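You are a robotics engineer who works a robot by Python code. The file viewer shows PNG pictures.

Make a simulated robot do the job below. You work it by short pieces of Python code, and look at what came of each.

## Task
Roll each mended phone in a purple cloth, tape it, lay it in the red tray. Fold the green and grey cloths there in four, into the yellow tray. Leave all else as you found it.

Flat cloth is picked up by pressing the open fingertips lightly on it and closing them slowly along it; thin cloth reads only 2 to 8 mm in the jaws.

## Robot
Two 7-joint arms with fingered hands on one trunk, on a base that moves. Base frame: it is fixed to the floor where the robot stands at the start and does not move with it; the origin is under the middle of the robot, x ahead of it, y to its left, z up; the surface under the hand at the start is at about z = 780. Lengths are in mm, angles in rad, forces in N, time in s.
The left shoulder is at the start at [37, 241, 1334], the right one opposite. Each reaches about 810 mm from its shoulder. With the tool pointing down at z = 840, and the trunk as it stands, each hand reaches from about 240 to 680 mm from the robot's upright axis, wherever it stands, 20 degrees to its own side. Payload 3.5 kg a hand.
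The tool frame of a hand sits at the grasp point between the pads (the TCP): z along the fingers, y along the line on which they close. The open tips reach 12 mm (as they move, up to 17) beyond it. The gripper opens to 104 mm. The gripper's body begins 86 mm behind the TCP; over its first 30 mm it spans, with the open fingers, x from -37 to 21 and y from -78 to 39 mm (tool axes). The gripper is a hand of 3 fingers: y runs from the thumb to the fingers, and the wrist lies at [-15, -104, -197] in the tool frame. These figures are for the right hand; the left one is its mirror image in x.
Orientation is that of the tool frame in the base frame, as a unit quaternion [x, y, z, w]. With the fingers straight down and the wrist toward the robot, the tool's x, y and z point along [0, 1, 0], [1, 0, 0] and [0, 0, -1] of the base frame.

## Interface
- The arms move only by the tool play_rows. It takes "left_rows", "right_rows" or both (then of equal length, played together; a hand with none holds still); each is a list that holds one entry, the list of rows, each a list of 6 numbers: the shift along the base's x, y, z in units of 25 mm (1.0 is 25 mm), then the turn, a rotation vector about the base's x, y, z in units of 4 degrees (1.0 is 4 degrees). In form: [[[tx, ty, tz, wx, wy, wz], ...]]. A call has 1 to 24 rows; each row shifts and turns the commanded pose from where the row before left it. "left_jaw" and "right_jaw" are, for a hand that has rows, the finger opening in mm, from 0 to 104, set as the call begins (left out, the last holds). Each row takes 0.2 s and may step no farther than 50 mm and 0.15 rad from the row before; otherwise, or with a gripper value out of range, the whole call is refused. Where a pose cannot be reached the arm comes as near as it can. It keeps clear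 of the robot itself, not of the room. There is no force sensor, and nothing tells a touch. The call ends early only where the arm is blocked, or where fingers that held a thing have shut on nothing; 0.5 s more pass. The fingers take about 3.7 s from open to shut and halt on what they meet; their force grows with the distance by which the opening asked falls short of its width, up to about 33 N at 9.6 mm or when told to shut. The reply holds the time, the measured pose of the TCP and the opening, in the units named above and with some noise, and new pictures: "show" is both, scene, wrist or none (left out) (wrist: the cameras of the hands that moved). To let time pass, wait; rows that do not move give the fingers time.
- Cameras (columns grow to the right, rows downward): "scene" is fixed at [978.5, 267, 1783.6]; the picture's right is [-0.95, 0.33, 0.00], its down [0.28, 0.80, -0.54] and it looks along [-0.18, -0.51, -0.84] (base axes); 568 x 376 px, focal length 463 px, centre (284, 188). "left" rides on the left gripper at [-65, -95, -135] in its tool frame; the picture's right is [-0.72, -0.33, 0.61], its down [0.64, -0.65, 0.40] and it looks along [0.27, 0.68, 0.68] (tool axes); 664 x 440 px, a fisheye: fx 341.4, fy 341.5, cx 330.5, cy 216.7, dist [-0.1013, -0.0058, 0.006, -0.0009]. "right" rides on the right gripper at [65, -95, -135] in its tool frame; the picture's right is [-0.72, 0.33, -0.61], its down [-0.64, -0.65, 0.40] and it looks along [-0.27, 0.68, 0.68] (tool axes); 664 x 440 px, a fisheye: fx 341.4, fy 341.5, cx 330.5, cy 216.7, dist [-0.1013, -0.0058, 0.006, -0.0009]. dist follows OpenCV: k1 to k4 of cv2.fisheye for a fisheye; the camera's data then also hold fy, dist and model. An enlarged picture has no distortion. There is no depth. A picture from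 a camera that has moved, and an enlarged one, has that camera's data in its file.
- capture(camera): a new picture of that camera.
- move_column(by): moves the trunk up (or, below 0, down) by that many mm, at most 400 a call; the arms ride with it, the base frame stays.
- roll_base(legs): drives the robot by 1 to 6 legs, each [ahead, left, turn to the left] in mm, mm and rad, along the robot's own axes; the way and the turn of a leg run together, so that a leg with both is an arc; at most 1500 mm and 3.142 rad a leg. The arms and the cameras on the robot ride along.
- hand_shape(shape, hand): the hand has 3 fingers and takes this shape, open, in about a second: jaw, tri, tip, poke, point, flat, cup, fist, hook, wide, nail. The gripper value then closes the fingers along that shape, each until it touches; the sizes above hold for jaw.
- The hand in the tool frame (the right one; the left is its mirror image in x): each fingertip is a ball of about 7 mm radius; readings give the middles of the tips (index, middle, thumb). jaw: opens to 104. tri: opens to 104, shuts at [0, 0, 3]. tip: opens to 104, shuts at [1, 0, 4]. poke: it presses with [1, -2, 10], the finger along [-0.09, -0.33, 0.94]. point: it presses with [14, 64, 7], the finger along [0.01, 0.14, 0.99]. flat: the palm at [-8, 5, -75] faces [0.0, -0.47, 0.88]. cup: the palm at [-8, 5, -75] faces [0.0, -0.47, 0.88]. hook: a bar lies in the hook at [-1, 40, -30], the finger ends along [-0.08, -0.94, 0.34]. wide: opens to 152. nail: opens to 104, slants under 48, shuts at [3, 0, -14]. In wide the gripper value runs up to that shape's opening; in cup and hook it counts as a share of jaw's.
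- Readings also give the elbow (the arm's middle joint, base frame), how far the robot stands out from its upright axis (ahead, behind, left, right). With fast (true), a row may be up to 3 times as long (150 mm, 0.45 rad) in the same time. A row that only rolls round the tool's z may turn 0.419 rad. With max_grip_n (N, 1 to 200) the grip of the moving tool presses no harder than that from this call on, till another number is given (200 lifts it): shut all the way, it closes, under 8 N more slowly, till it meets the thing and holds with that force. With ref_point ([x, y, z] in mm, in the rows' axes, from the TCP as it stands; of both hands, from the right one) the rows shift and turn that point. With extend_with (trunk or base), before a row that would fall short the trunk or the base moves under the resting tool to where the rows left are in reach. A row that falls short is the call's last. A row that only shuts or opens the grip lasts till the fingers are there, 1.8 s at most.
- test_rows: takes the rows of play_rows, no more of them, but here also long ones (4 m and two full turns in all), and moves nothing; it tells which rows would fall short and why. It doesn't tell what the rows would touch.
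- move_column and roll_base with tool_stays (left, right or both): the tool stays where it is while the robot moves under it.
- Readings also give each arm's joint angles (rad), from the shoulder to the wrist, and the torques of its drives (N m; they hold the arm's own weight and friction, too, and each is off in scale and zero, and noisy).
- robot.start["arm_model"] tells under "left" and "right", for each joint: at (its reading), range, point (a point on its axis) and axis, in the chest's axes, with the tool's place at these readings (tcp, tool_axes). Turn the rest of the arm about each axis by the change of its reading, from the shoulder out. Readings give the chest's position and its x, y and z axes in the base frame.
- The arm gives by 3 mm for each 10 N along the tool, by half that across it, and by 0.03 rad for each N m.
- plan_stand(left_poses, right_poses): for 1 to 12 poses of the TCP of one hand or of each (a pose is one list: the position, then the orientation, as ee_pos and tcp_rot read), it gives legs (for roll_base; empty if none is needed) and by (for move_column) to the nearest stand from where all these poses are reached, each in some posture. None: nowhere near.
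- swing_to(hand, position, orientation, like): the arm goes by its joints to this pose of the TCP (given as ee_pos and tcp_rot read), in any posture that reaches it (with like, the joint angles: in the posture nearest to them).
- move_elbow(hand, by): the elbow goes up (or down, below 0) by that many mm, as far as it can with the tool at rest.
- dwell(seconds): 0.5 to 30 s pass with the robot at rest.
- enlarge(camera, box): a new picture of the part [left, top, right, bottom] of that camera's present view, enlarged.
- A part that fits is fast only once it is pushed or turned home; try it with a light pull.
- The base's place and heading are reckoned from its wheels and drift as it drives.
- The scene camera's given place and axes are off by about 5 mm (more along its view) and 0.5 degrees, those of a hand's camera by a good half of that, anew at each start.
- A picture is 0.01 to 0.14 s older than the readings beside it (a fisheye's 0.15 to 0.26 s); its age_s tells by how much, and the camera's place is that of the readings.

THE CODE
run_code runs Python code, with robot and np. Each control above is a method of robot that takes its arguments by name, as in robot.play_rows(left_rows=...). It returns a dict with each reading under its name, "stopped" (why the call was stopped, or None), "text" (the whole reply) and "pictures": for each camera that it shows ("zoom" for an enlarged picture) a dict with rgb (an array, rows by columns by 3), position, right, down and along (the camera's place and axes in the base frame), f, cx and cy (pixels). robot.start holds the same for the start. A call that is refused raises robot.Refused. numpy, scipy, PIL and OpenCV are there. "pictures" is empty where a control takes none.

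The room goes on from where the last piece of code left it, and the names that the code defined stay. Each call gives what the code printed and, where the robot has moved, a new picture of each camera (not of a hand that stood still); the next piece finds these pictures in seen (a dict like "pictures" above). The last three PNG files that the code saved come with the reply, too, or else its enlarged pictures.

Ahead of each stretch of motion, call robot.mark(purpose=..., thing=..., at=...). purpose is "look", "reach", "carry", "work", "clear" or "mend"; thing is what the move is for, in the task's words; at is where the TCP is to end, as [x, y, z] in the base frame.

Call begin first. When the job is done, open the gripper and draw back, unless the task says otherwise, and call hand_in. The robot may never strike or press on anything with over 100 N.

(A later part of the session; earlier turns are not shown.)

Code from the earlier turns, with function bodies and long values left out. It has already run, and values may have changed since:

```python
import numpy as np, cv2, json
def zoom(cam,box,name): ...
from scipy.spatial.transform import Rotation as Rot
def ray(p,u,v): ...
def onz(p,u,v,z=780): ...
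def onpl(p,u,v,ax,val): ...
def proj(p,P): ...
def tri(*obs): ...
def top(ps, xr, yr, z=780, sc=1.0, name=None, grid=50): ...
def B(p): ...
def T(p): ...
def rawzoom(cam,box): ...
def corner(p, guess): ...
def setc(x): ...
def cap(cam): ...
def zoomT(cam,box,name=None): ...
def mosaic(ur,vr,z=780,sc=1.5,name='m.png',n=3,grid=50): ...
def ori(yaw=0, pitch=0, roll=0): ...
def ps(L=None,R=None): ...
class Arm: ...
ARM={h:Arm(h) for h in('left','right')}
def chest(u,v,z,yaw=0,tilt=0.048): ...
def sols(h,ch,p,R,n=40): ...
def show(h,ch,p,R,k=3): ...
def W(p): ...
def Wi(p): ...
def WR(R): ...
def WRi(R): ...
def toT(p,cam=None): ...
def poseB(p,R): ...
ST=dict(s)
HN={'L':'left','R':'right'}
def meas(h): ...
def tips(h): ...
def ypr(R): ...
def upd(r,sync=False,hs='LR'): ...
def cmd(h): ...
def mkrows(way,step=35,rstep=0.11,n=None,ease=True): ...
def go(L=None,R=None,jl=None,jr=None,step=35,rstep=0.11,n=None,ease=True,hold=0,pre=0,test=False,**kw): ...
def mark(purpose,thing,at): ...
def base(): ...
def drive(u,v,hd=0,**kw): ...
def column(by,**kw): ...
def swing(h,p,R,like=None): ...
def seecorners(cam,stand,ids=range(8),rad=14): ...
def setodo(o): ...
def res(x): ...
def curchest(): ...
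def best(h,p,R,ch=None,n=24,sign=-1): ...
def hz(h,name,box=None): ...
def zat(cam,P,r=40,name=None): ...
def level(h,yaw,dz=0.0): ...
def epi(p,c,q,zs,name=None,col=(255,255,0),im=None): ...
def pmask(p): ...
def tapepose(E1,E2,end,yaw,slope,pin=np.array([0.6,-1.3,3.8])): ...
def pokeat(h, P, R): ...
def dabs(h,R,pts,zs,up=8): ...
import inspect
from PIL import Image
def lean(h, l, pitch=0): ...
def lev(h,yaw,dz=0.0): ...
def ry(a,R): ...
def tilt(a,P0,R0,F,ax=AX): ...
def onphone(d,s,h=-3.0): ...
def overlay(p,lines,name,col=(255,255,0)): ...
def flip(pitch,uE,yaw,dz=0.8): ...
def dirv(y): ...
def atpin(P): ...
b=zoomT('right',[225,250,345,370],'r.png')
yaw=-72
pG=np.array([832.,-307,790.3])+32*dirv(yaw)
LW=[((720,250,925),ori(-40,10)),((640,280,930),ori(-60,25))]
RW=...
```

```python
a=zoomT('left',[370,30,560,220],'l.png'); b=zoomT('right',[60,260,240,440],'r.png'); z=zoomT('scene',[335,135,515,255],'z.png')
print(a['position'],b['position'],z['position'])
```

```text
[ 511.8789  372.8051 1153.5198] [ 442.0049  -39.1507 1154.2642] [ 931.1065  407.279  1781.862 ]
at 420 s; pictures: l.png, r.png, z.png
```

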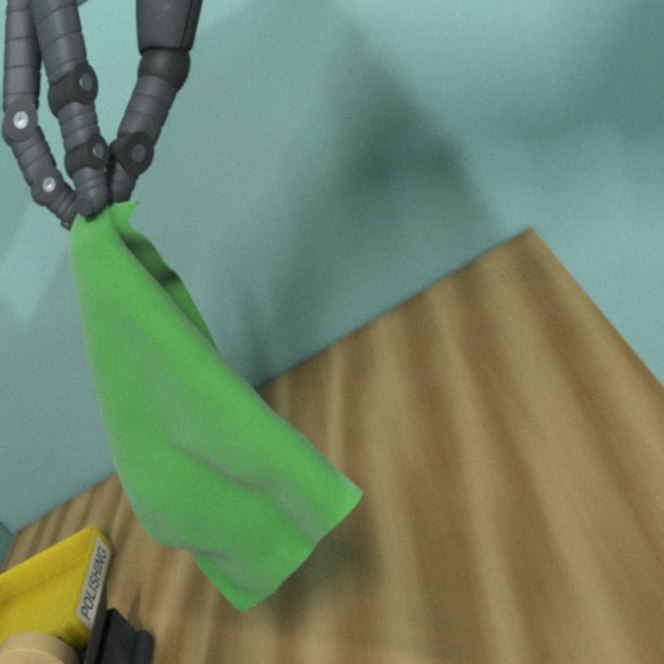

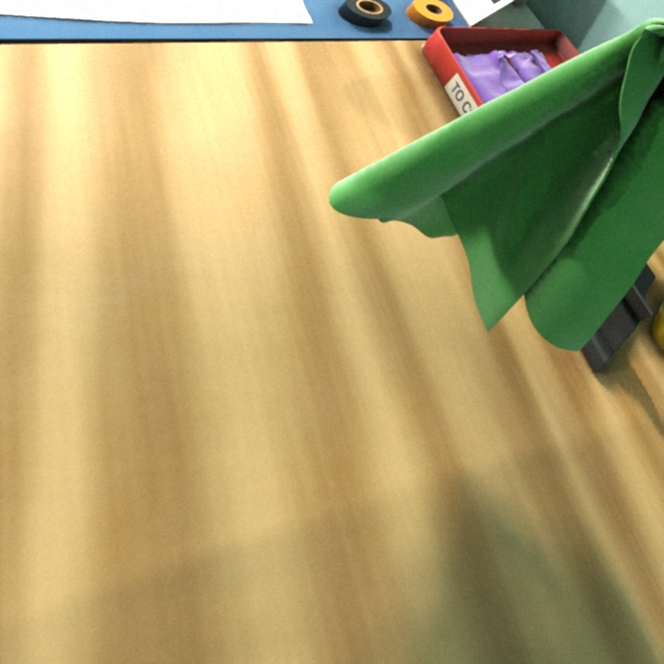

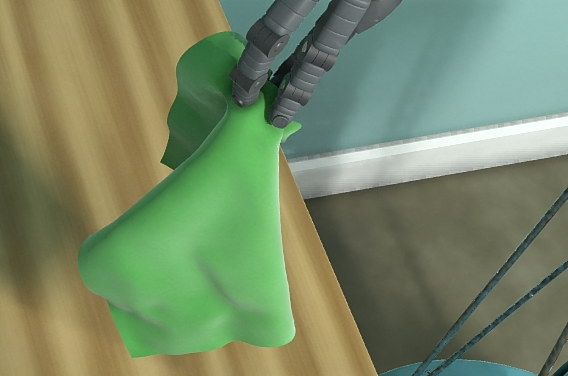

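```python
print('low',tri((a,243,612),(z,132,358)))
print('edge1',tri((a,188,550),(z,107,300)))
print('edge2',tri((a,316,545),(z,232,343)))
print('bulge',tri((a,360,494),(z,285,343),(b,335,200)))
im=epi(b,(488,331),a,range(840,1040,20),None); im=epi(z,(161,161),a,range(880,1100,20),'l.png',(255,0,0),im)
epi(z,(132,358),b,range(800,900,10),'r.png');
```

```text
low (array([660. ,  40.1, 894.7]), [0.4, 0.4])
edge1 (array([674.8,  12.4, 932.8]), [0.9, 0.9])
edge2 (array([603. ,  56.2, 929.7]), [1.8, 1.8])
bulge (array([575.2,  66.7, 949.6]), [5.7, 6.1, 1.6])
at 420 s; pictures: l.png, r.png
```

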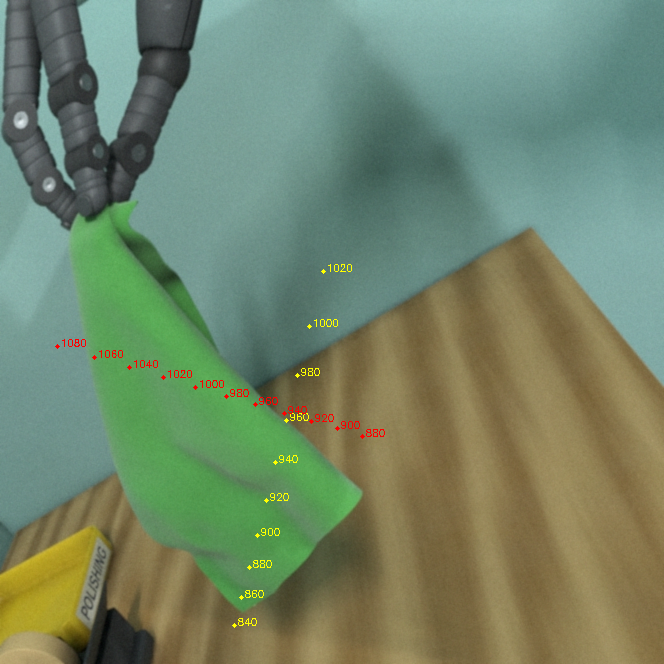

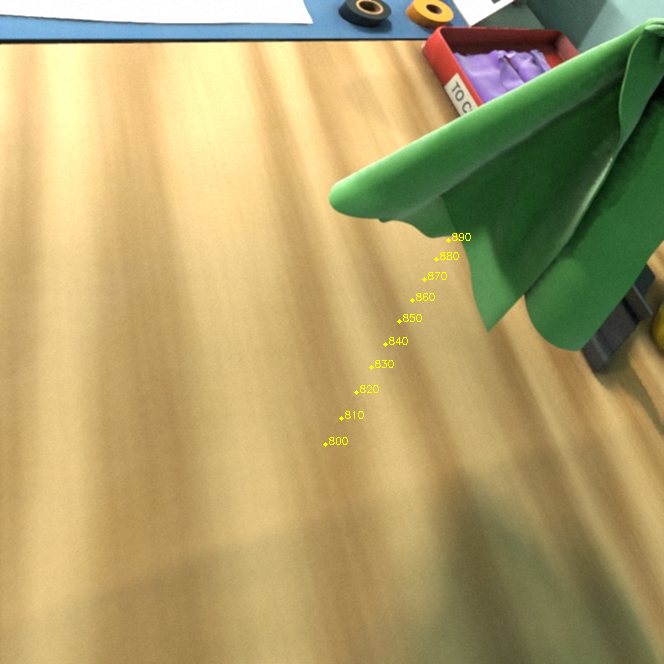

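```python
def unit(x): x=np.array(x,float); return x/np.linalg.norm(x)
def frame(z,y):
    z=unit(z); y=np.array(y,float); y=unit(y-z*(y@z)); return np.stack([np.cross(y,z),y,z],1)
C=np.array([660,40.1,894.7]); e1=unit([14.8,-27.7,38.1]); e2=unit([-57,16,35]); n_=unit(np.cross(e1,e2)); d_=unit(e1+e2); w_=unit(e1-e2)
RLg=frame(unit(w_+0.15*d_),n_); PLg=C+19*d_-2*RLg[:,2]; print(PLg,RLg.round(2),PLg+RLg@[15,-104,-197],PLg+RLg@[-65,-95,-135])
LW=[((630,180,980),Rot.from_matrix(np.array([cmd('L')[1],RLg])).mean().as_matrix()),(PLg-60*RLg[:,2],RLg)]
best('L',PLg,RLg,None,16)
print(go(L=LW+[(PLg,RLg)],test=True))
RH=frame((0.1,-0.75,-0.65),(1,0,0))
for R_ in (RH,frame((-0.3,0,-1),(0,-1,0)),frame((0,-0.5,-0.8),(0.7,-0.7,0))): best('L',(600,130,1110),R_,None,16)
```

```text
[651.4616  36.9045 911.1502] [[-0.49 -0.47  0.74]
 [-0.14 -0.79 -0.59]
 [ 0.86 -0.4   0.32]] [546.8403 233.9548 902.4557] [627.4364 201.5948 849.71  ]
L [651.4616  36.9045 911.1502] [-120.4  -23.3  110.3] (np.float64(0.61), array([ 1.07,  0.43, -1.91,  1.29, -2.25, -0.69,  1.21]), array([ 431.,  413., 1084.]))
24 rows: left hand would fall short: row 17, 18, 19, 20, 21, 22 (row 17: joint 7 at its end (1 is at the shoulder); short by 12.0 mm and 0.087 rad; another posture of the arm reaches the last pose; with extend_with the robot looks for a place from which the rows are in reach)
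False
L (600, 130, 1110) [  4.4   3.8 -49.2] (np.float64(0.17), array([ 2.21,  0.81, -2.33,  2.34,  0.23, -0.6 ,  2.76]), array([ 400.,  516., 1350.]))
L (600, 130, 1110) [-90.   -0.  -16.7] (np.float64(0.48), array([ 1.46,  0.45, -1.1 ,  1.41,  1.92, -1.53, -0.51]), array([ 479.,  419., 1209.]))
L (600, 130, 1110) [-35.7  20.  -25.5] (np.float64(0.38), array([ 1.41,  0.96, -1.33,  2.13,  1.27, -0.6 ,  0.69]), array([ 390.,  543., 1210.]))
at 420 s; pictures: scene
```

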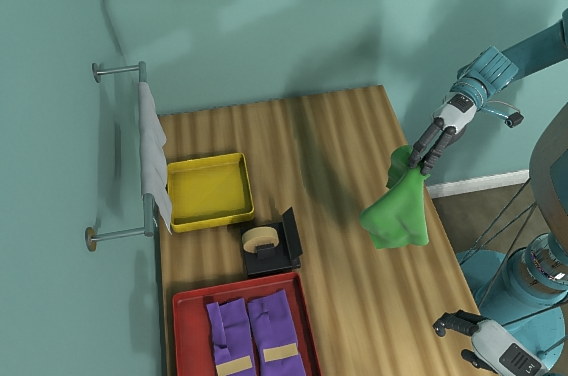

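```python
mark('reach','lowest corner of green cloth',(690,-10,975))
Rz=Rot.from_euler('z',-45,degrees=True).as_matrix(); P0=np.array([610,0,1127.]); P1=np.array([630,-10,1190.])
C2=P1+Rz@(C-P0); RLg=frame(Rz@unit(w_-0.25*d_),-Rz@n_); PLg=C2+19*Rz@d_-2*RLg[:,2]
print(PLg,ypr(RLg),PLg+RLg@[15,-104,-197])
RW=[(P1-[0,0,2],ori(-10,45))]; LW=[(PLg-130*RLg[:,2],RLg)]
if go(L=LW+[(PLg,RLg)],R=RW,test=True):
    go(L=LW,R=RW,rstep=0.1); upd(robot.dwell(seconds=1),hs='')
    a=zoomT('left',[230,120,490,380],'l.png'); z=zoomT('scene',[305,125,485,245],'z.png'); Image.fromarray(np.vstack([cap('left')['rgb'],cap('right')['rgb']])).save('h.png')
```

```text
[685.0867 -13.1808 974.8603] [ 14.6  23.3 -87.7] [545.6485 154.5562 927.2021]
19 rows: every row is in reach
L [649.4 113.3 980.4] [ 14.8  23.4 -87.6] err [-1.   1.3  0.8] gap 34.8 tipz [988.8 973.3 963.6] elb [236. 340. 952.] q [ 0.12  0.12 -0.22  1.6   2.07 -0.5  -0.68]
R [ 630.2  -10.2 1188.7] [-9.8 45.2 -0.3] err [ 0.2 -0.2  0.7] gap 0.0 tipz [1177.5 1180.4 1170.3] elb [ 406. -155. 1030.] q [ 0.78  0.02 -0.83  2.33 -0.67 -1.82  0.58]
at 426 s; pictures: scene, right, left, l.png, z.png, h.png
```

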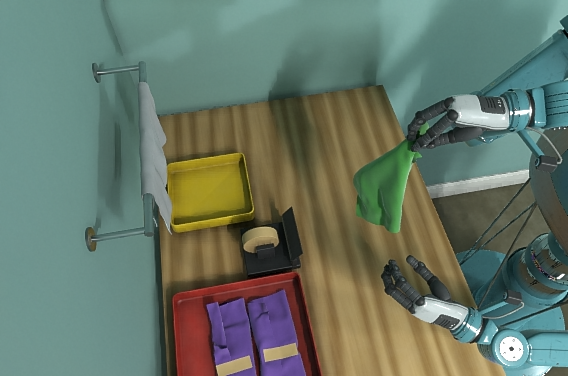

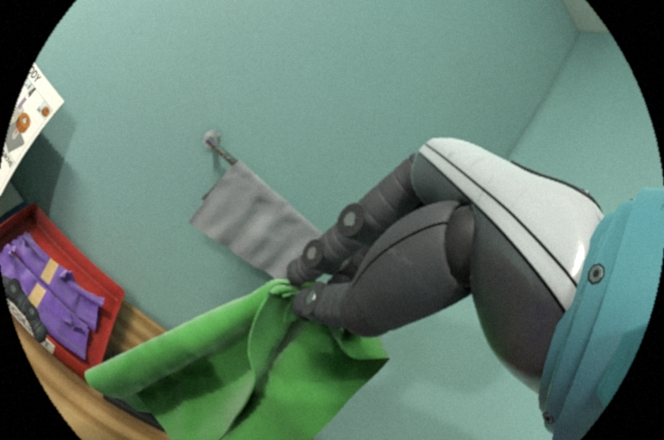

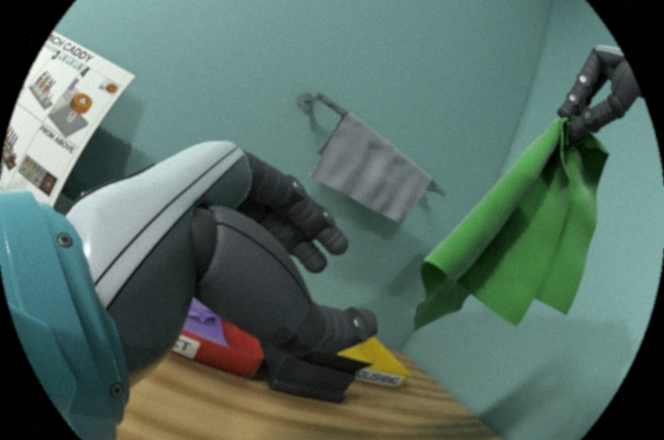

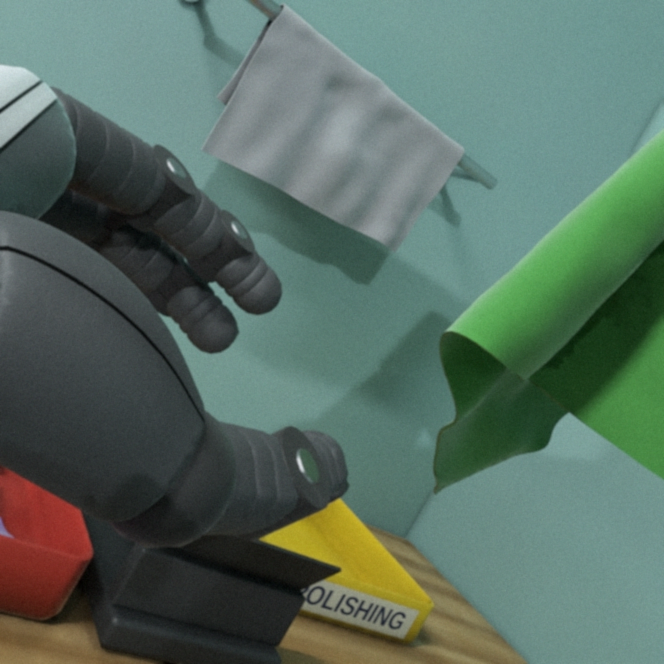

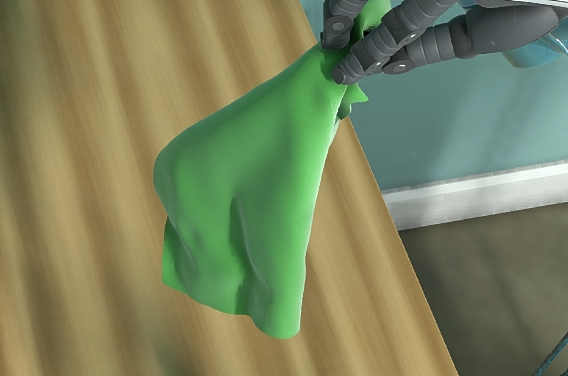

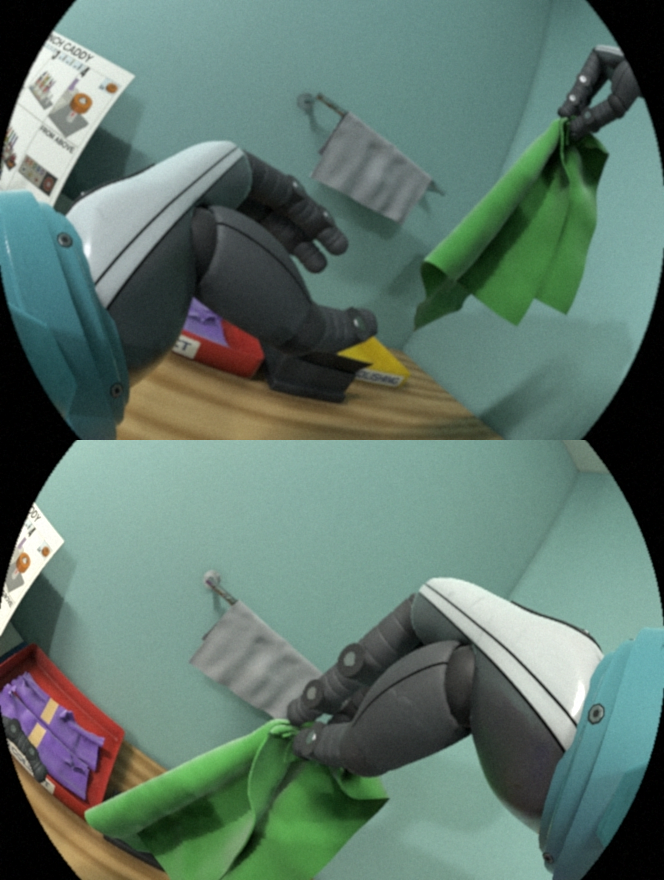

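```python
a=zoomT('left',[390,230,500,340],'l.png'); z=zat('scene',(690,-10,970),42,'z.png'); print(C2)
overlay(a,[[C2+45*Rz@e1,C2,C2+65*Rz@e2]],'l.png');overlay(z,[[C2+45*Rz@e1,C2,C2+65*Rz@e2]],'z.png')
```

```text
[693.7103 -17.0004 957.7   ]
at 426 s; pictures: l.png, z.png
```

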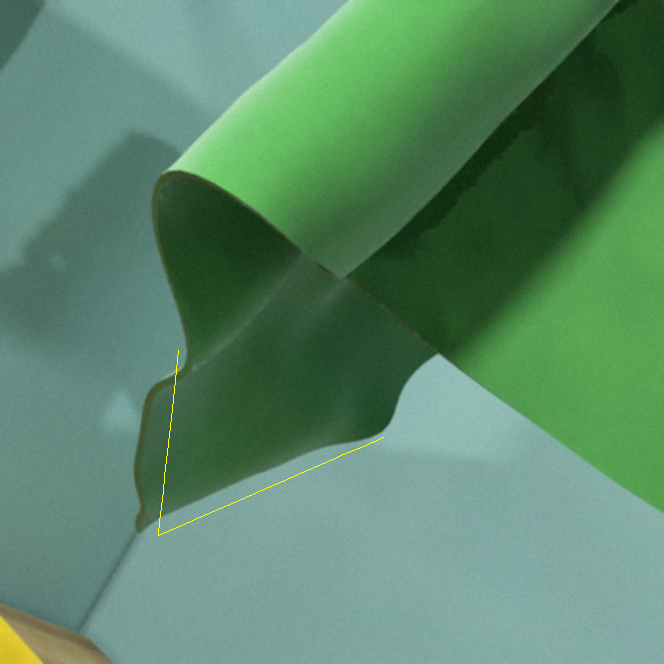

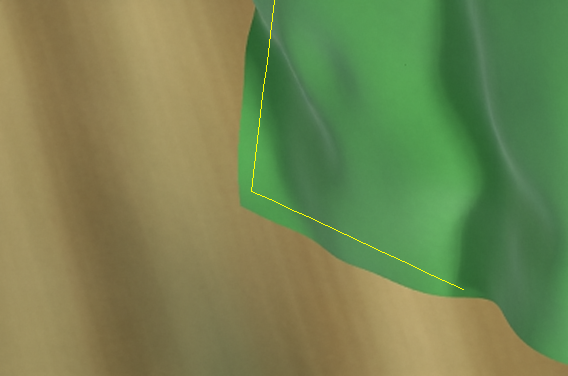

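```python
C3,e=tri((a,137,531),(z,240,205)); print(C3,e)
PLg=C3+19*Rz@d_-2*RLg[:,2]+[1,-1,-1]
go(L=[(PLg-60*RLg[:,2]+[0,0,-8],RLg),(PLg-20*RLg[:,2]+[0,0,-2],RLg),(PLg,RLg)],step=20)
a=hz('L','a.png',[260,180,460,380]); z=zat('scene',(690,-10,970),42,'z.png')
print(tips('L').round(1))
```

```text
[696.6 -15.  956.1] [0.2, 0.2]
L [688.  -11.9 972.8] [ 14.7  23.4 -87.5] err [-1.   0.3  0.5] gap 34.8 tipz [981.2 965.6 956. ] elb [297. 273. 967.] q [ 0.34 -0.09 -0.43  1.26  2.39 -0.36 -1.13]
[[707.9 -11.  988.2]
 [715.5  -8.4 972.6]
 [665.8 -20.3 963. ]]
at 428 s; pictures: scene, left, a.png, z.png
```

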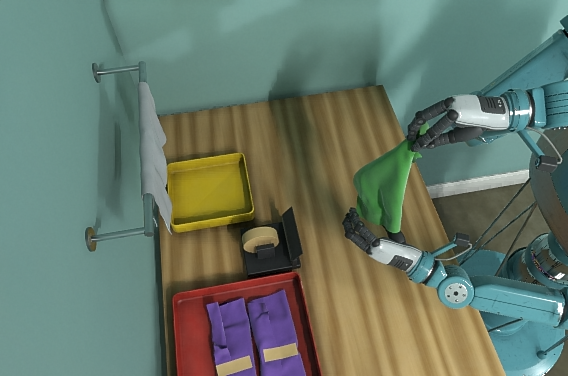

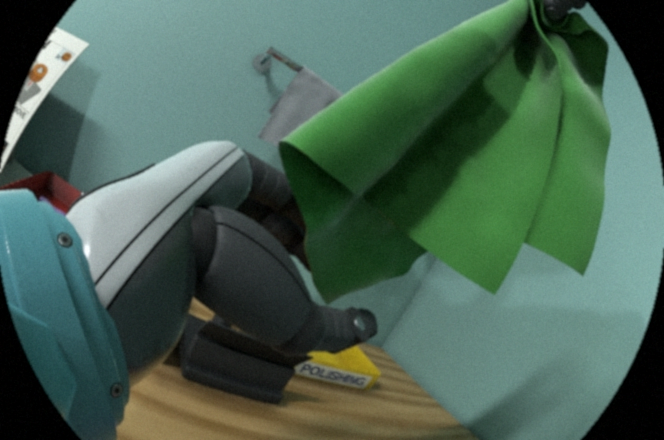

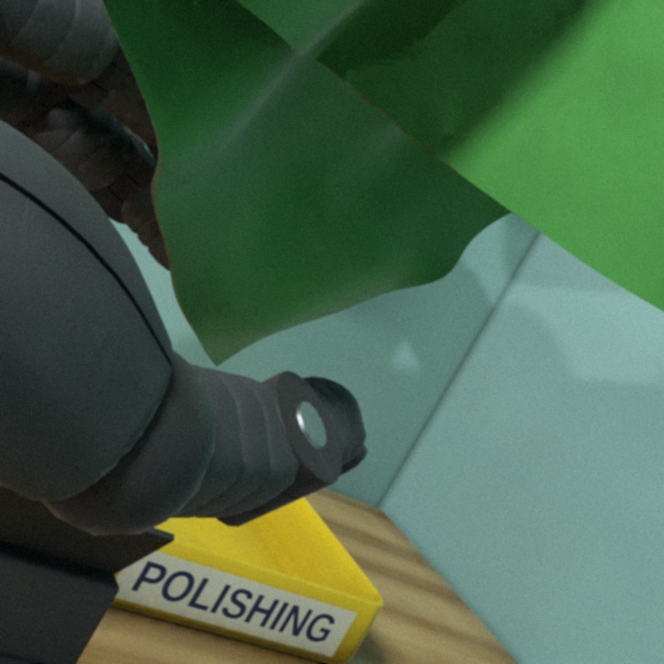

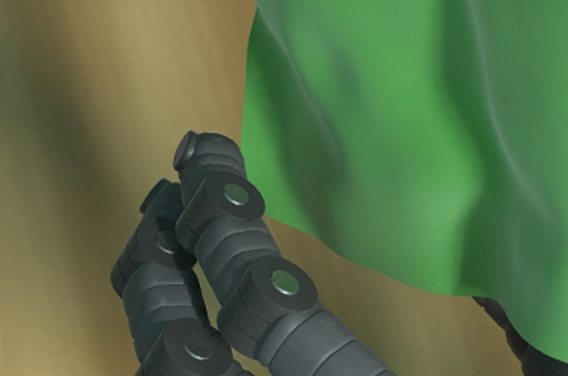

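```python
go(L=[(None,None)],jl=0,n=1,hold=7,max_grip_n=15)
print(ST['left_fingertips']); hz('L','a.png',[260,180,460,380])
mark('carry','green cloth',(640,150,1125))
RLh=ori(-20,8)
LW=[((680,60,1030),Rot.from_matrix(np.array([RLg,RLg,RLh])).mean().as_matrix()),((640,150,1115),RLh)]
RW=[((625,-25,1170),None),((615,-50,1135),ori(5,40))]
if go(L=LW,R=RW,test=True):
    go(L=LW,R=RW,rstep=0.11); print(ST['left_fingertips'],ST['right_fingertips'])
    z=zoomT('scene',[305,125,545,285],'z.png'); Image.fromarray(np.vstack([cap('left')['rgb'],cap('right')['rgb']])).save('h.png')
```

```text
L [687.9 -11.6 973.3] [ 14.6  23.5 -87.5] err [-1.1  0.6  1. ] gap 0.0 tipz [970.4 954.9 960.1] elb [297. 273. 967.] q [ 0.34 -0.09 -0.43  1.27  2.38 -0.36 -1.12]
[[-2.8, 4.1, 3.6], [13.0, 1.9, 6.8], [4.9, -4.0, 1.9]]
15 rows: left hand would fall short: row 9, 10, 11, 12, 13, 14 (row 9: joint 3, 5 at its end (1 is at the shoulder); short by 5.0 mm and 0.035 rad; another posture of the arm reaches the last pose; with extend_with the robot looks for a place from which the rows are in reach)
right hand would fall short: row 13 (row 13: joint 4 at its end (1 is at the shoulder); short by 4.0 mm and 0.017 rad; the last pose is in reach with the trunk moved by 50.0 mm; with extend_with the robot looks for a place from which the rows are in reach)
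at 431 s; pictures: scene, left, a.png
```

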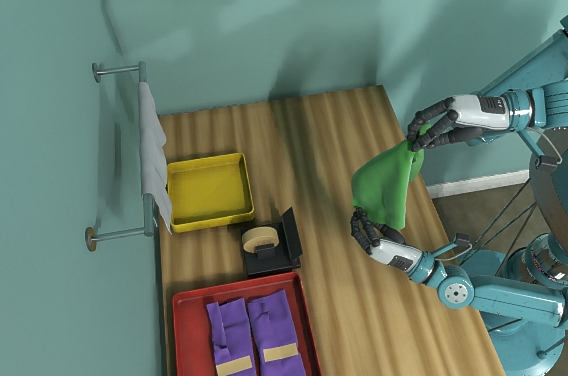

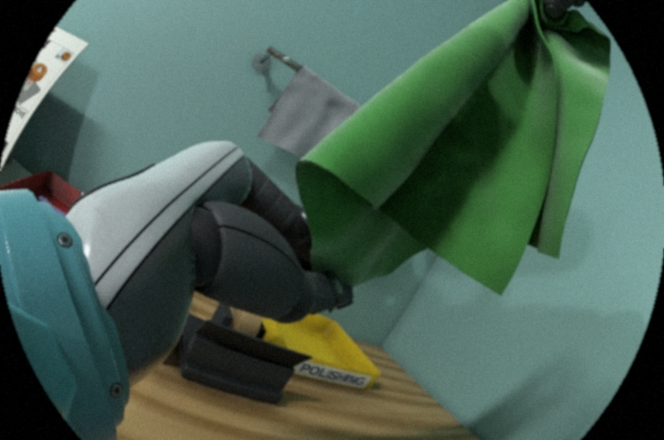

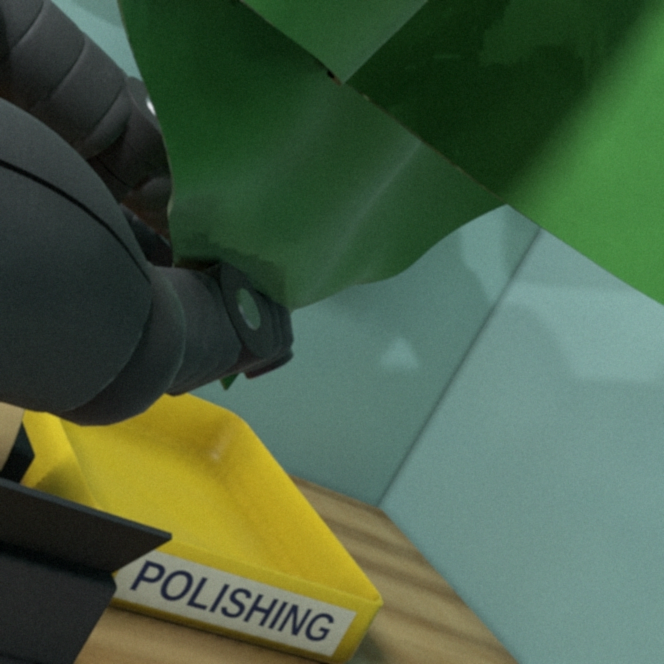

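```python
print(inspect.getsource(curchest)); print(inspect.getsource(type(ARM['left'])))
def fkw(h,q):
    c,Rc=curchest(); f=ARM[HN[h]].fk(np.array(q,float)); return Rc@f[0]+c,Rc@f[1]
def iknear(h,p,R,q0=None):
    c,Rc=curchest(); q0=np.array(ST[HN[h]+'_joint angles']) if q0 is None else np.array(q0,float)
    return ARM[HN[h]].ik(Rc.T@(np.array(p,float)-c),Rc.T@R,q0,80)
def jpath(h,p,R,q1,k=4,straight=True):
    q0=np.array(ST[HN[h]+'_joint angles']); p0,R0=cmd(h); out=[]
    for i in range(1,k):
        s=i/k; a,b=fkw(h,q0+(q1-q0)*s); out.append((p0+(np.array(p)-p0)*s if straight else a,b))
    return out+[(np.array(p,float),R)]
print(fkw('L',ST['left_joint angles'])[0],meas('L')[0])
for R_ in (ori(-20,8),ori(-40,20),ori(-45,25,-10),ori(-60,10)):
    o=best('L',(650,150,1110),R_,None,20)
```

```text
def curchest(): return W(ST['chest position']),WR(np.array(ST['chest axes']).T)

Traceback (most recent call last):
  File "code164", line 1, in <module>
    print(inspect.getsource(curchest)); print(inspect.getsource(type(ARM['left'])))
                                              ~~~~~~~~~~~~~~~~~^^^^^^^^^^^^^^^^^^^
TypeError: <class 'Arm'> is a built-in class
at 431 s; pictures: none, as the robot has not moved
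```

```python
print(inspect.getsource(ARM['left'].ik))
def fkw(h,q):
    c,Rc=curchest(); f=ARM[HN[h]].fk(np.array(q,float)); return Rc@f[0]+c,Rc@f[1]
def iknear(h,p,R,q0=None):
    c,Rc=curchest(); q0=np.array(ST[HN[h]+'_joint angles']) if q0 is None else np.array(q0,float)
    return ARM[HN[h]].ik(Rc.T@(np.array(p,float)-c),Rc.T@R,q0,80)
def jpath(h,p,R,q1,k=4,straight=True):
    q0=np.array(ST[HN[h]+'_joint angles']); p0,R0=cmd(h); out=[]
    for i in range(1,k):
        s=i/k; a,b=fkw(h,q0+(q1-q0)*s); out.append((p0+(np.array(p)-p0)*s if straight else a,b))
    return out+[(np.array(p,float),R)]
print(fkw('L',ST['left_joint angles'])[0],meas('L')[0])
for R_ in (ori(-20,8),ori(-40,20),ori(-45,25,-10),ori(-60,10)):
    o=best('L',(650,150,1110),R_,None,20); print('  near',np.round(iknear('L',(650,150,1110),R_)[0],2))
```

```text
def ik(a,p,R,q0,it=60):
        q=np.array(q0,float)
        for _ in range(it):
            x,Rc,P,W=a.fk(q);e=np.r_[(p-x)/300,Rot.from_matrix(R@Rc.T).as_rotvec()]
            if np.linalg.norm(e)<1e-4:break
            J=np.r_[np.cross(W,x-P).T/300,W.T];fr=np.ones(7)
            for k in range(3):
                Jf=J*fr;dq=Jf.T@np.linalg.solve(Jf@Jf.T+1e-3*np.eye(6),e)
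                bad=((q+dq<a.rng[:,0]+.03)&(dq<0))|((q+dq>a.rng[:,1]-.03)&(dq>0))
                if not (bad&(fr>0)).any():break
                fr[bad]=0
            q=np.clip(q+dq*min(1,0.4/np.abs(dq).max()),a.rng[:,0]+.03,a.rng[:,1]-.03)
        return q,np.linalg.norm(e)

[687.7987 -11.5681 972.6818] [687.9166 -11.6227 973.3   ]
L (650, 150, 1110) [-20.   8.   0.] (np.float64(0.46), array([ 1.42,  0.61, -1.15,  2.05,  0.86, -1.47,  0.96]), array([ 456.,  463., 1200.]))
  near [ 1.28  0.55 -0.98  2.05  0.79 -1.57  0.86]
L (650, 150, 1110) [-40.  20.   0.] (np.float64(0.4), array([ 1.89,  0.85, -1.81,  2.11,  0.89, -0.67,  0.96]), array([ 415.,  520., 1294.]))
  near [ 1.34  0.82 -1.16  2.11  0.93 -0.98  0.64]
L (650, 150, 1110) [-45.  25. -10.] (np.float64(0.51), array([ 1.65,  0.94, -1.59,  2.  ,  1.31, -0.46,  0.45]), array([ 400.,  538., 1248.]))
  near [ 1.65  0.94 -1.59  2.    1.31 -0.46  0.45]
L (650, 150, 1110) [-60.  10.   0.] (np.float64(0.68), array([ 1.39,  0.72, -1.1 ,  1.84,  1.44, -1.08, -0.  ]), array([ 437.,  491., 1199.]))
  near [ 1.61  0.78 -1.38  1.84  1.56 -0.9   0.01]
at 431 s; pictures: none, as the robot has not moved
```

```python
RLh=ori(-25,12); q1=iknear('L',(650,150,1110),RLh)[0]; print(q1.round(2))
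LW=jpath('L',(650,150,1110),RLh,q1,4)
RW=[((632,-10-10*i,1188-8*i),None) for i in range(1,5)]
print([np.linalg.norm(l[0]-np.array(r[0])).round() for l,r in zip(LW,RW)])
if go(L=LW,R=RW,test=True):
    go(L=LW,R=RW,rstep=0.11); print(ST['left_fingertips'],ST['right_fingertips'])
    z=zoomT('scene',[305,125,545,285],'z.png'); Image.fromarray(np.vstack([cap('left')['rgb'],cap('right')['rgb']])).save('h.png')
```

```text
[ 1.44  0.69 -1.21  2.1   0.85 -1.32  0.93]
[np.float64(186.0), np.float64(168.0), np.float64(176.0), np.float64(206.0)]
23 rows: every row is in reach
L [ 649.4  150.2 1112.2] [-24.9  12.2   0.4] err [-0.6  0.2  2.2] gap 0.0 tipz [1101.7 1099.  1101. ] elb [ 445.  487. 1228.] q [ 1.54  0.71 -1.32  2.1   0.87 -1.26  0.99]
R [ 631.1  -49.5 1156.8] [-9.8 45.2 -0.3] err [-0.9  0.5  0.8] gap 0.0 tipz [1145.6 1148.5 1138.4] elb [ 375. -201. 1007.] q [ 0.65  0.17 -0.77  2.41 -0.62 -1.72  0.63]
[[-1.6, 3.6, 4.4], [13.0, 1.9, 6.8], [4.4, -4.4, 3.4]] [[10.3, -2.5, 3.4], [-12.0, 1.9, 3.8], [-0.2, -12.1, 4.0]]
at 437 s; pictures: scene, right, left, z.png, h.png
```

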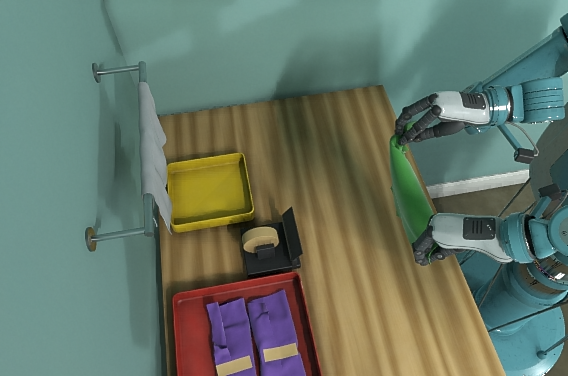

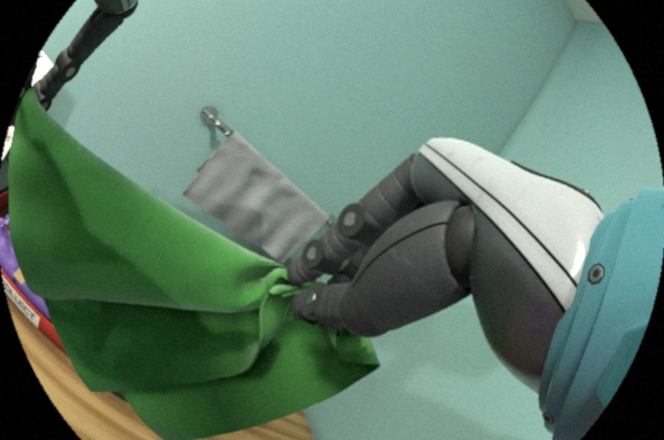

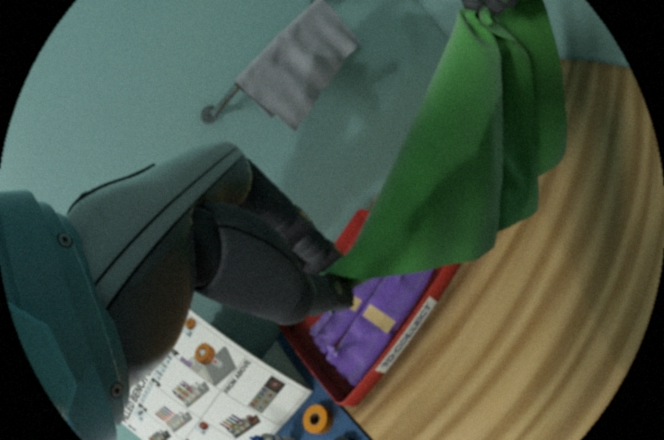

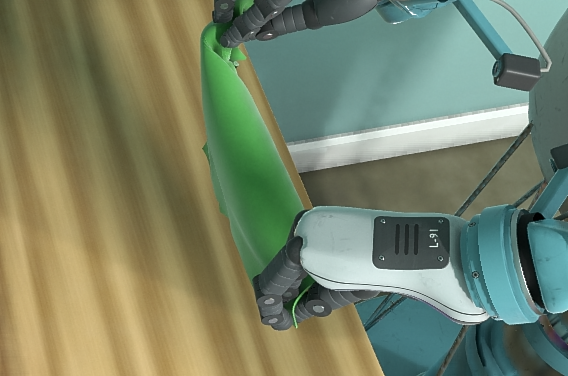

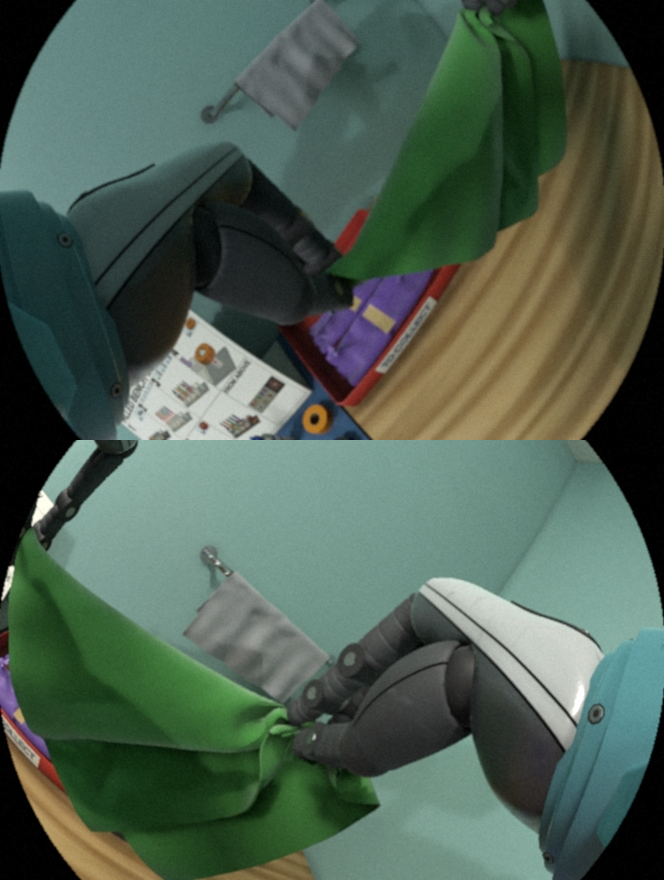

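```python
mark('reach','second corner of green cloth',(600,-60,980))
RLh2=ori(-45,14,25); print(RLh2[:,0].round(2),RLh2[:,2].round(2))
go(R=[((634,-38,1148),None)],jr=36,n=2,hold=3)
LW=[((652,140,1125),ori(-35,13,12)),((655,125,1135),RLh2)]
RW=[((615,-95,1135),ori(5,40)),((590,-120,1010),ori(25,35))]
if go(L=LW,R=RW,test=True):
    go(L=LW,R=RW); upd(robot.dwell(seconds=1),hs=''); print(ST['left_fingertips'])
    z=zoomT('scene',[305,165,515,305],'z.png'); Image.fromarray(np.vstack([cap('left')['rgb'],cap('right')['rgb']])).save('h.png')
```

```text
[0.57 0.71 0.41] [ 0.45  0.14 -0.88]
R [ 633.5  -37.3 1149. ] [-9.8 45.2 -0.3] err [-0.5  0.7  1. ] gap 36.0 tipz [1157.5 1156.7 1121.2] elb [ 373. -194. 1004.] q [ 0.64  0.15 -0.8   2.37 -0.65 -1.7   0.66]
8 rows: right hand would fall short: row 2, 3, 4, 5, 6 (row 2: joint 4 at its end (1 is at the shoulder); short by 5.0 mm and 0.017 rad; another posture of the arm reaches the last pose; with extend_with the robot looks for a place from which the rows are in reach)
at 438 s; pictures: scene, right
```

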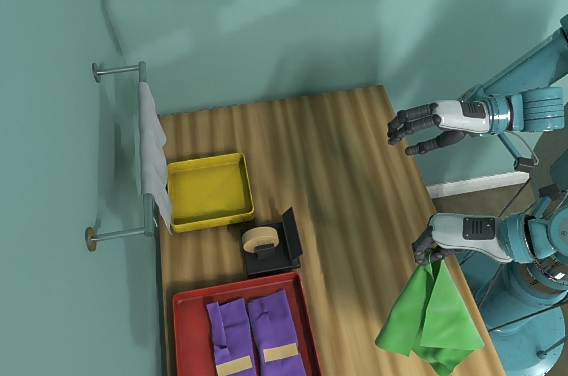

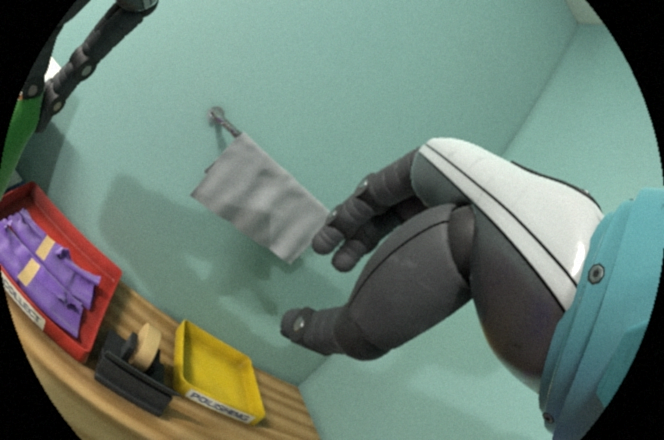

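```python
RW=[((640,-75,1085),ori(5,35)),((600,-110,985),ori(25,35))]
if go(L=LW,R=RW,test=True):
    go(L=LW,R=RW); upd(robot.dwell(seconds=1.5),hs=''); print(ST['left_fingertips'])
    z=zoomT('scene',[305,165,515,305],'z.png'); Image.fromarray(np.vstack([cap('left')['rgb'],cap('right')['rgb']])).save('h.png')
```

```text
8 rows: every row is in reach
L [ 654.2  126.  1136. ] [-44.8  13.9  25.2] err [-0.8  1.   1. ] gap 0.0 tipz [1125.3 1128.9 1126.8] elb [ 466.  455. 1259.] q [ 1.67  0.59 -1.45  2.13  0.73 -1.32  0.74]
R [ 599.4 -109.7  985.7] [25.1 35.2 -0. ] err [-0.6  0.3  0.7] gap 36.3 tipz [990.3 989.6 961. ] elb [ 219. -393. 1047.] q [ 0.06  0.86 -0.39  2.33  0.17 -0.64  0.63]
[[-1.6, 3.6, 4.4], [13.0, 1.9, 6.8], [4.4, -4.4, 3.4]]
at 445 s; pictures: scene, right, left, z.png, h.png
```

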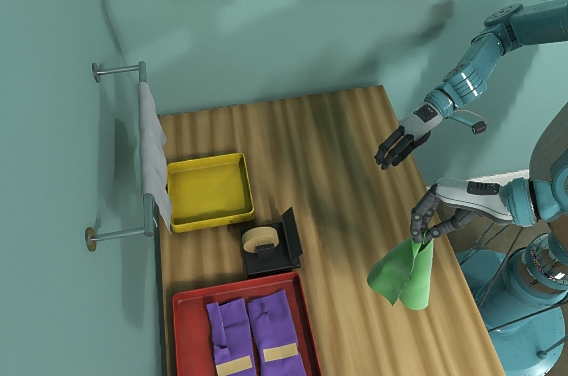

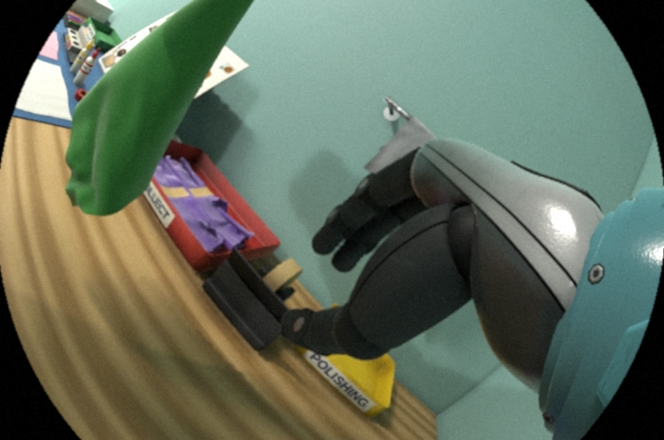

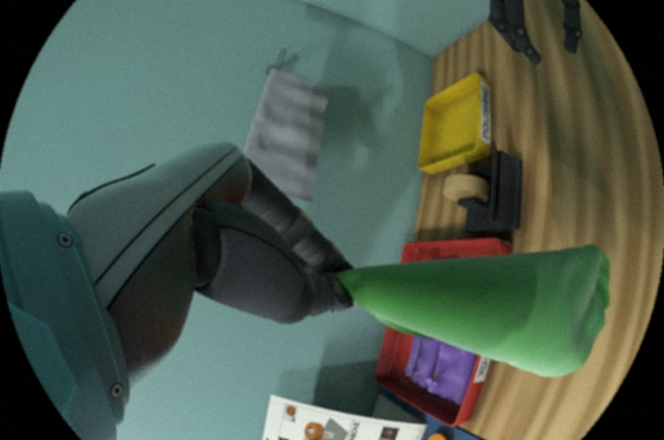

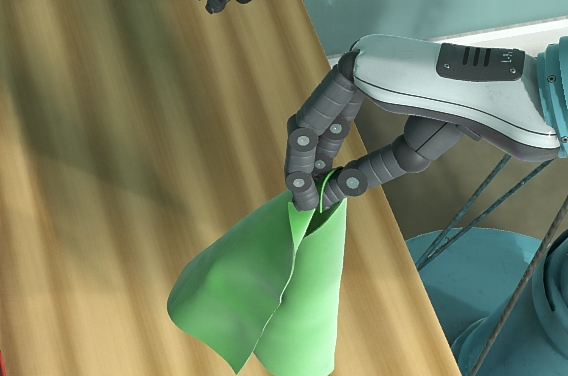

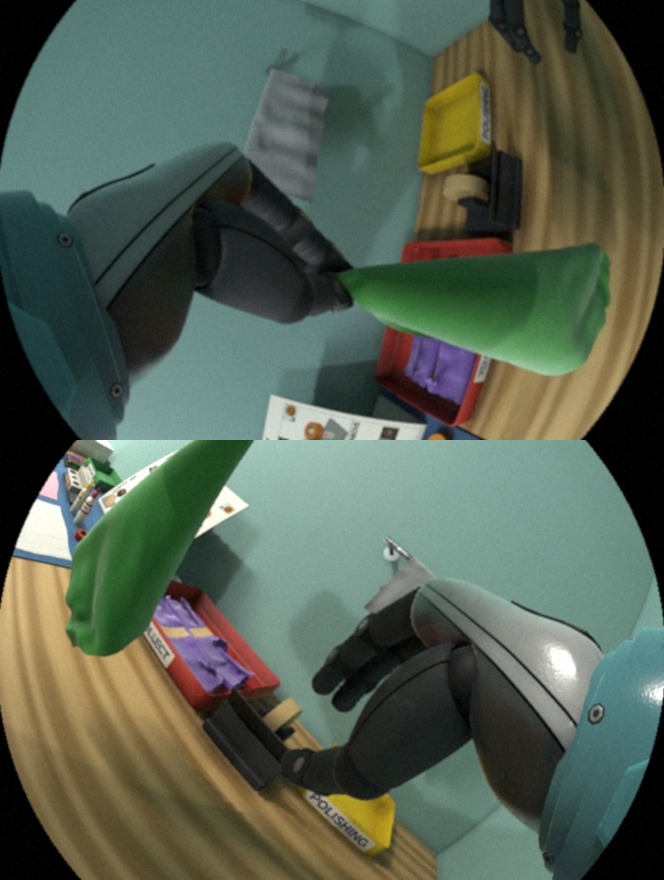

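```python
z=zoomT('scene',[335,220,485,320],'z.png'); b=zoomT('right',[40,0,270,230],'r.png'); a=zoomT('left',[400,180,640,420],'l.png')
```

```text
at 447 s; pictures: z.png, r.png, l.png
```

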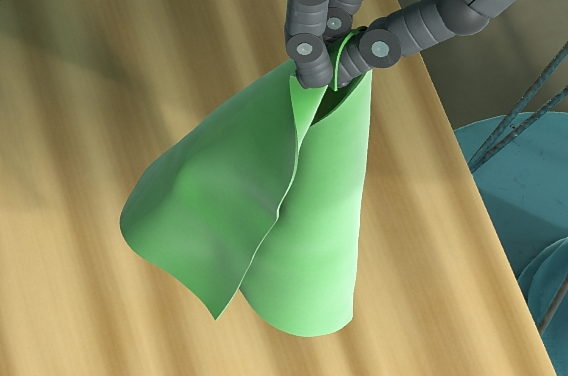

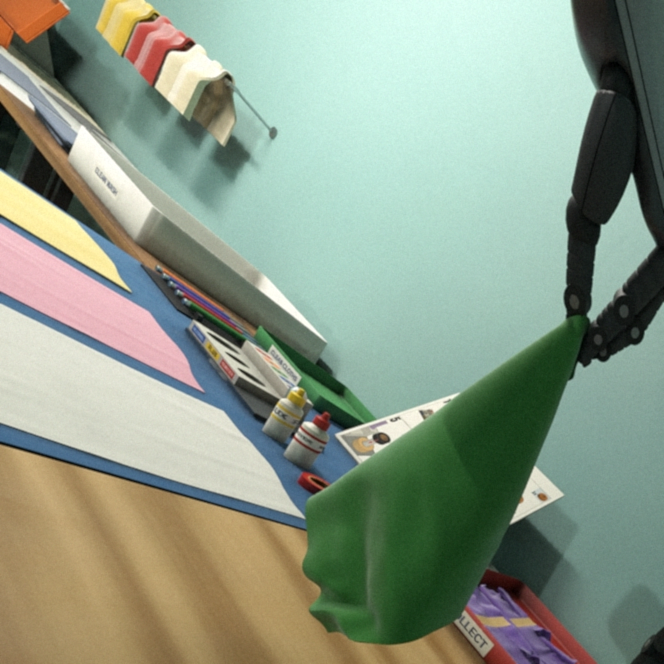

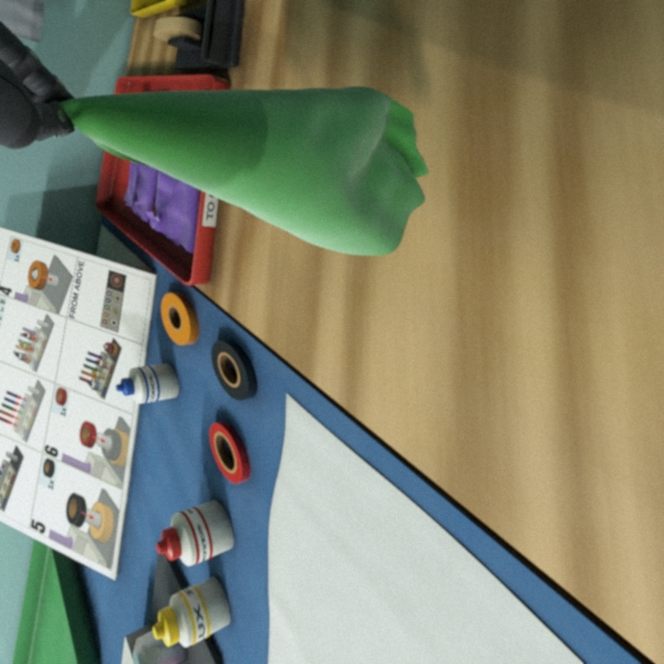

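```python
RL3=Rot.from_euler('z',-88,degrees=True).as_matrix()@RLh2
def hdir(az,el): return np.array([np.cos(np.radians(az))*np.cos(np.radians(el)),np.sin(np.radians(az))*np.cos(np.radians(el)),np.sin(np.radians(el))])
RRs=frame(hdir(100,-18),hdir(10,0))
LW=[((615,85,1140),RL3)]; RW=[((670,-90,965),RRs)]
best('L',*LW[0],None,12);best('R',*RW[0],None,12)
if go(L=LW,R=RW,test=True):
    go(L=LW,R=RW,rstep=0.09); upd(robot.dwell(seconds=1.5),hs='')
    z=zoomT('scene',[305,165,515,305],'z.png'); Image.fromarray(np.vstack([cap('left')['rgb'],cap('right')['rgb']])).save('h.png')
```

```text
L (615, 85, 1140) [-133.   14.   25.] None
R (670, -90, 965) [10. -0. 72.] (np.float64(0.97), array([ 0.48,  0.58, -0.35,  1.38,  1.89, -0.94,  0.04]), array([ 323., -328., 1025.]))
16 rows: every row is in reach
L [ 613.2   86.4 1141.3] [-133.2   14.2   25.4] err [-1.8  1.4  1.3] gap 0.0 tipz [1130.7 1136.1 1132.7] elb [ 474.  437. 1225.] q [ 1.53  0.52 -1.22  1.47  2.24 -1.27 -1.53]
R [669.9 -89.2 966.6] [ 9.8  0.1 72.2] err [-0.1  0.8  1.6] gap 36.3 tipz [963.5 947.8 958.7] elb [ 330. -359. 1054.] q [ 0.57  0.73 -0.61  1.39  2.15 -0.77 -0.05]
at 453 s; pictures: scene, right, left, z.png, h.png
```

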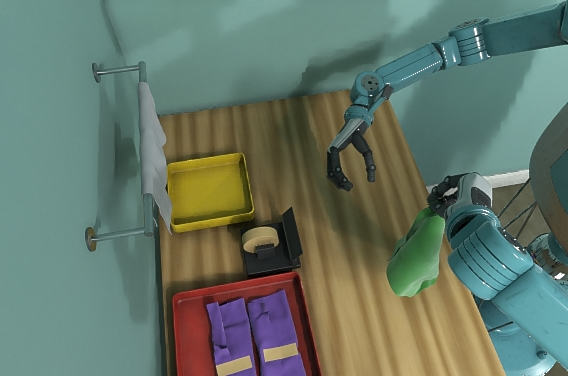

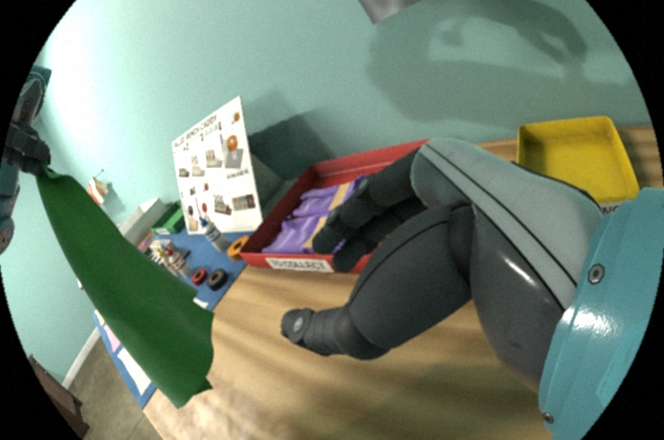

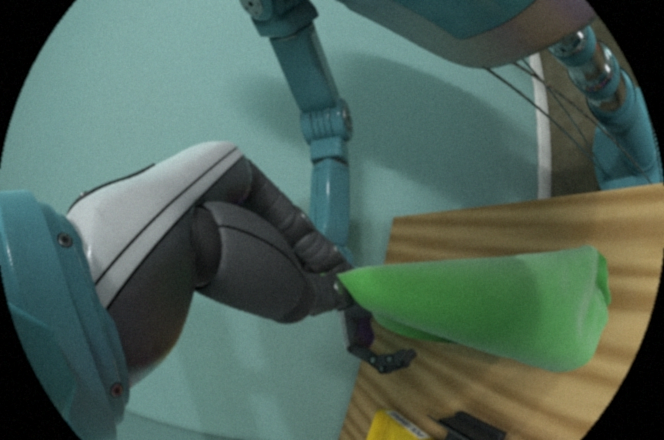

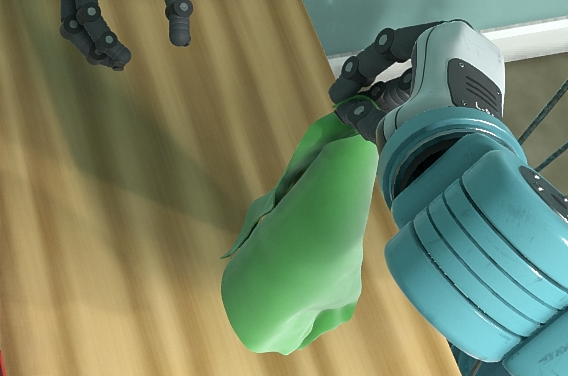

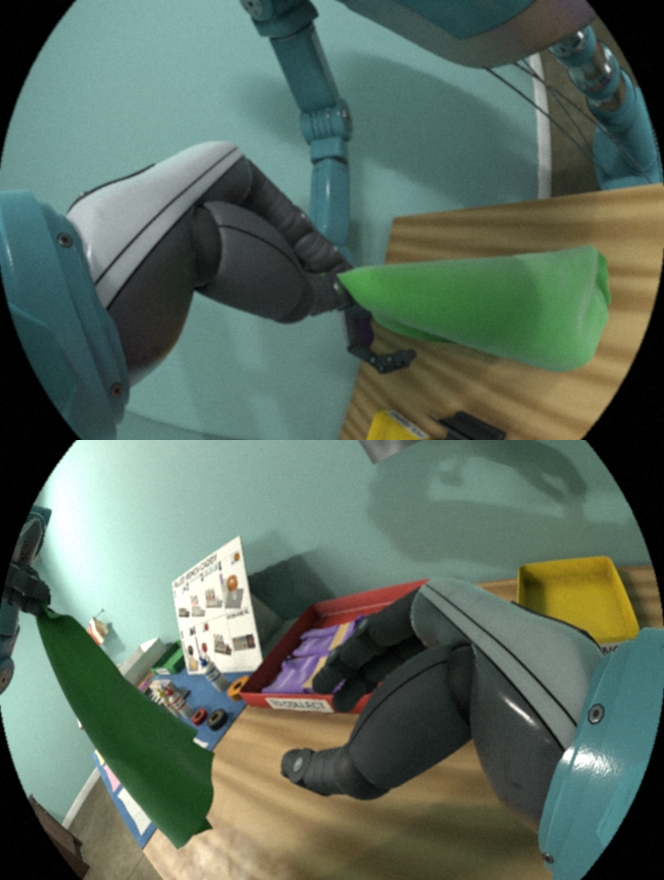

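```python
z=zoomT('scene',[365,215,440,285],'z.png'); b=zoomT('right',[120,240,260,380],'r.png')
```

```text
at 454 s; pictures: z.png, r.png
```

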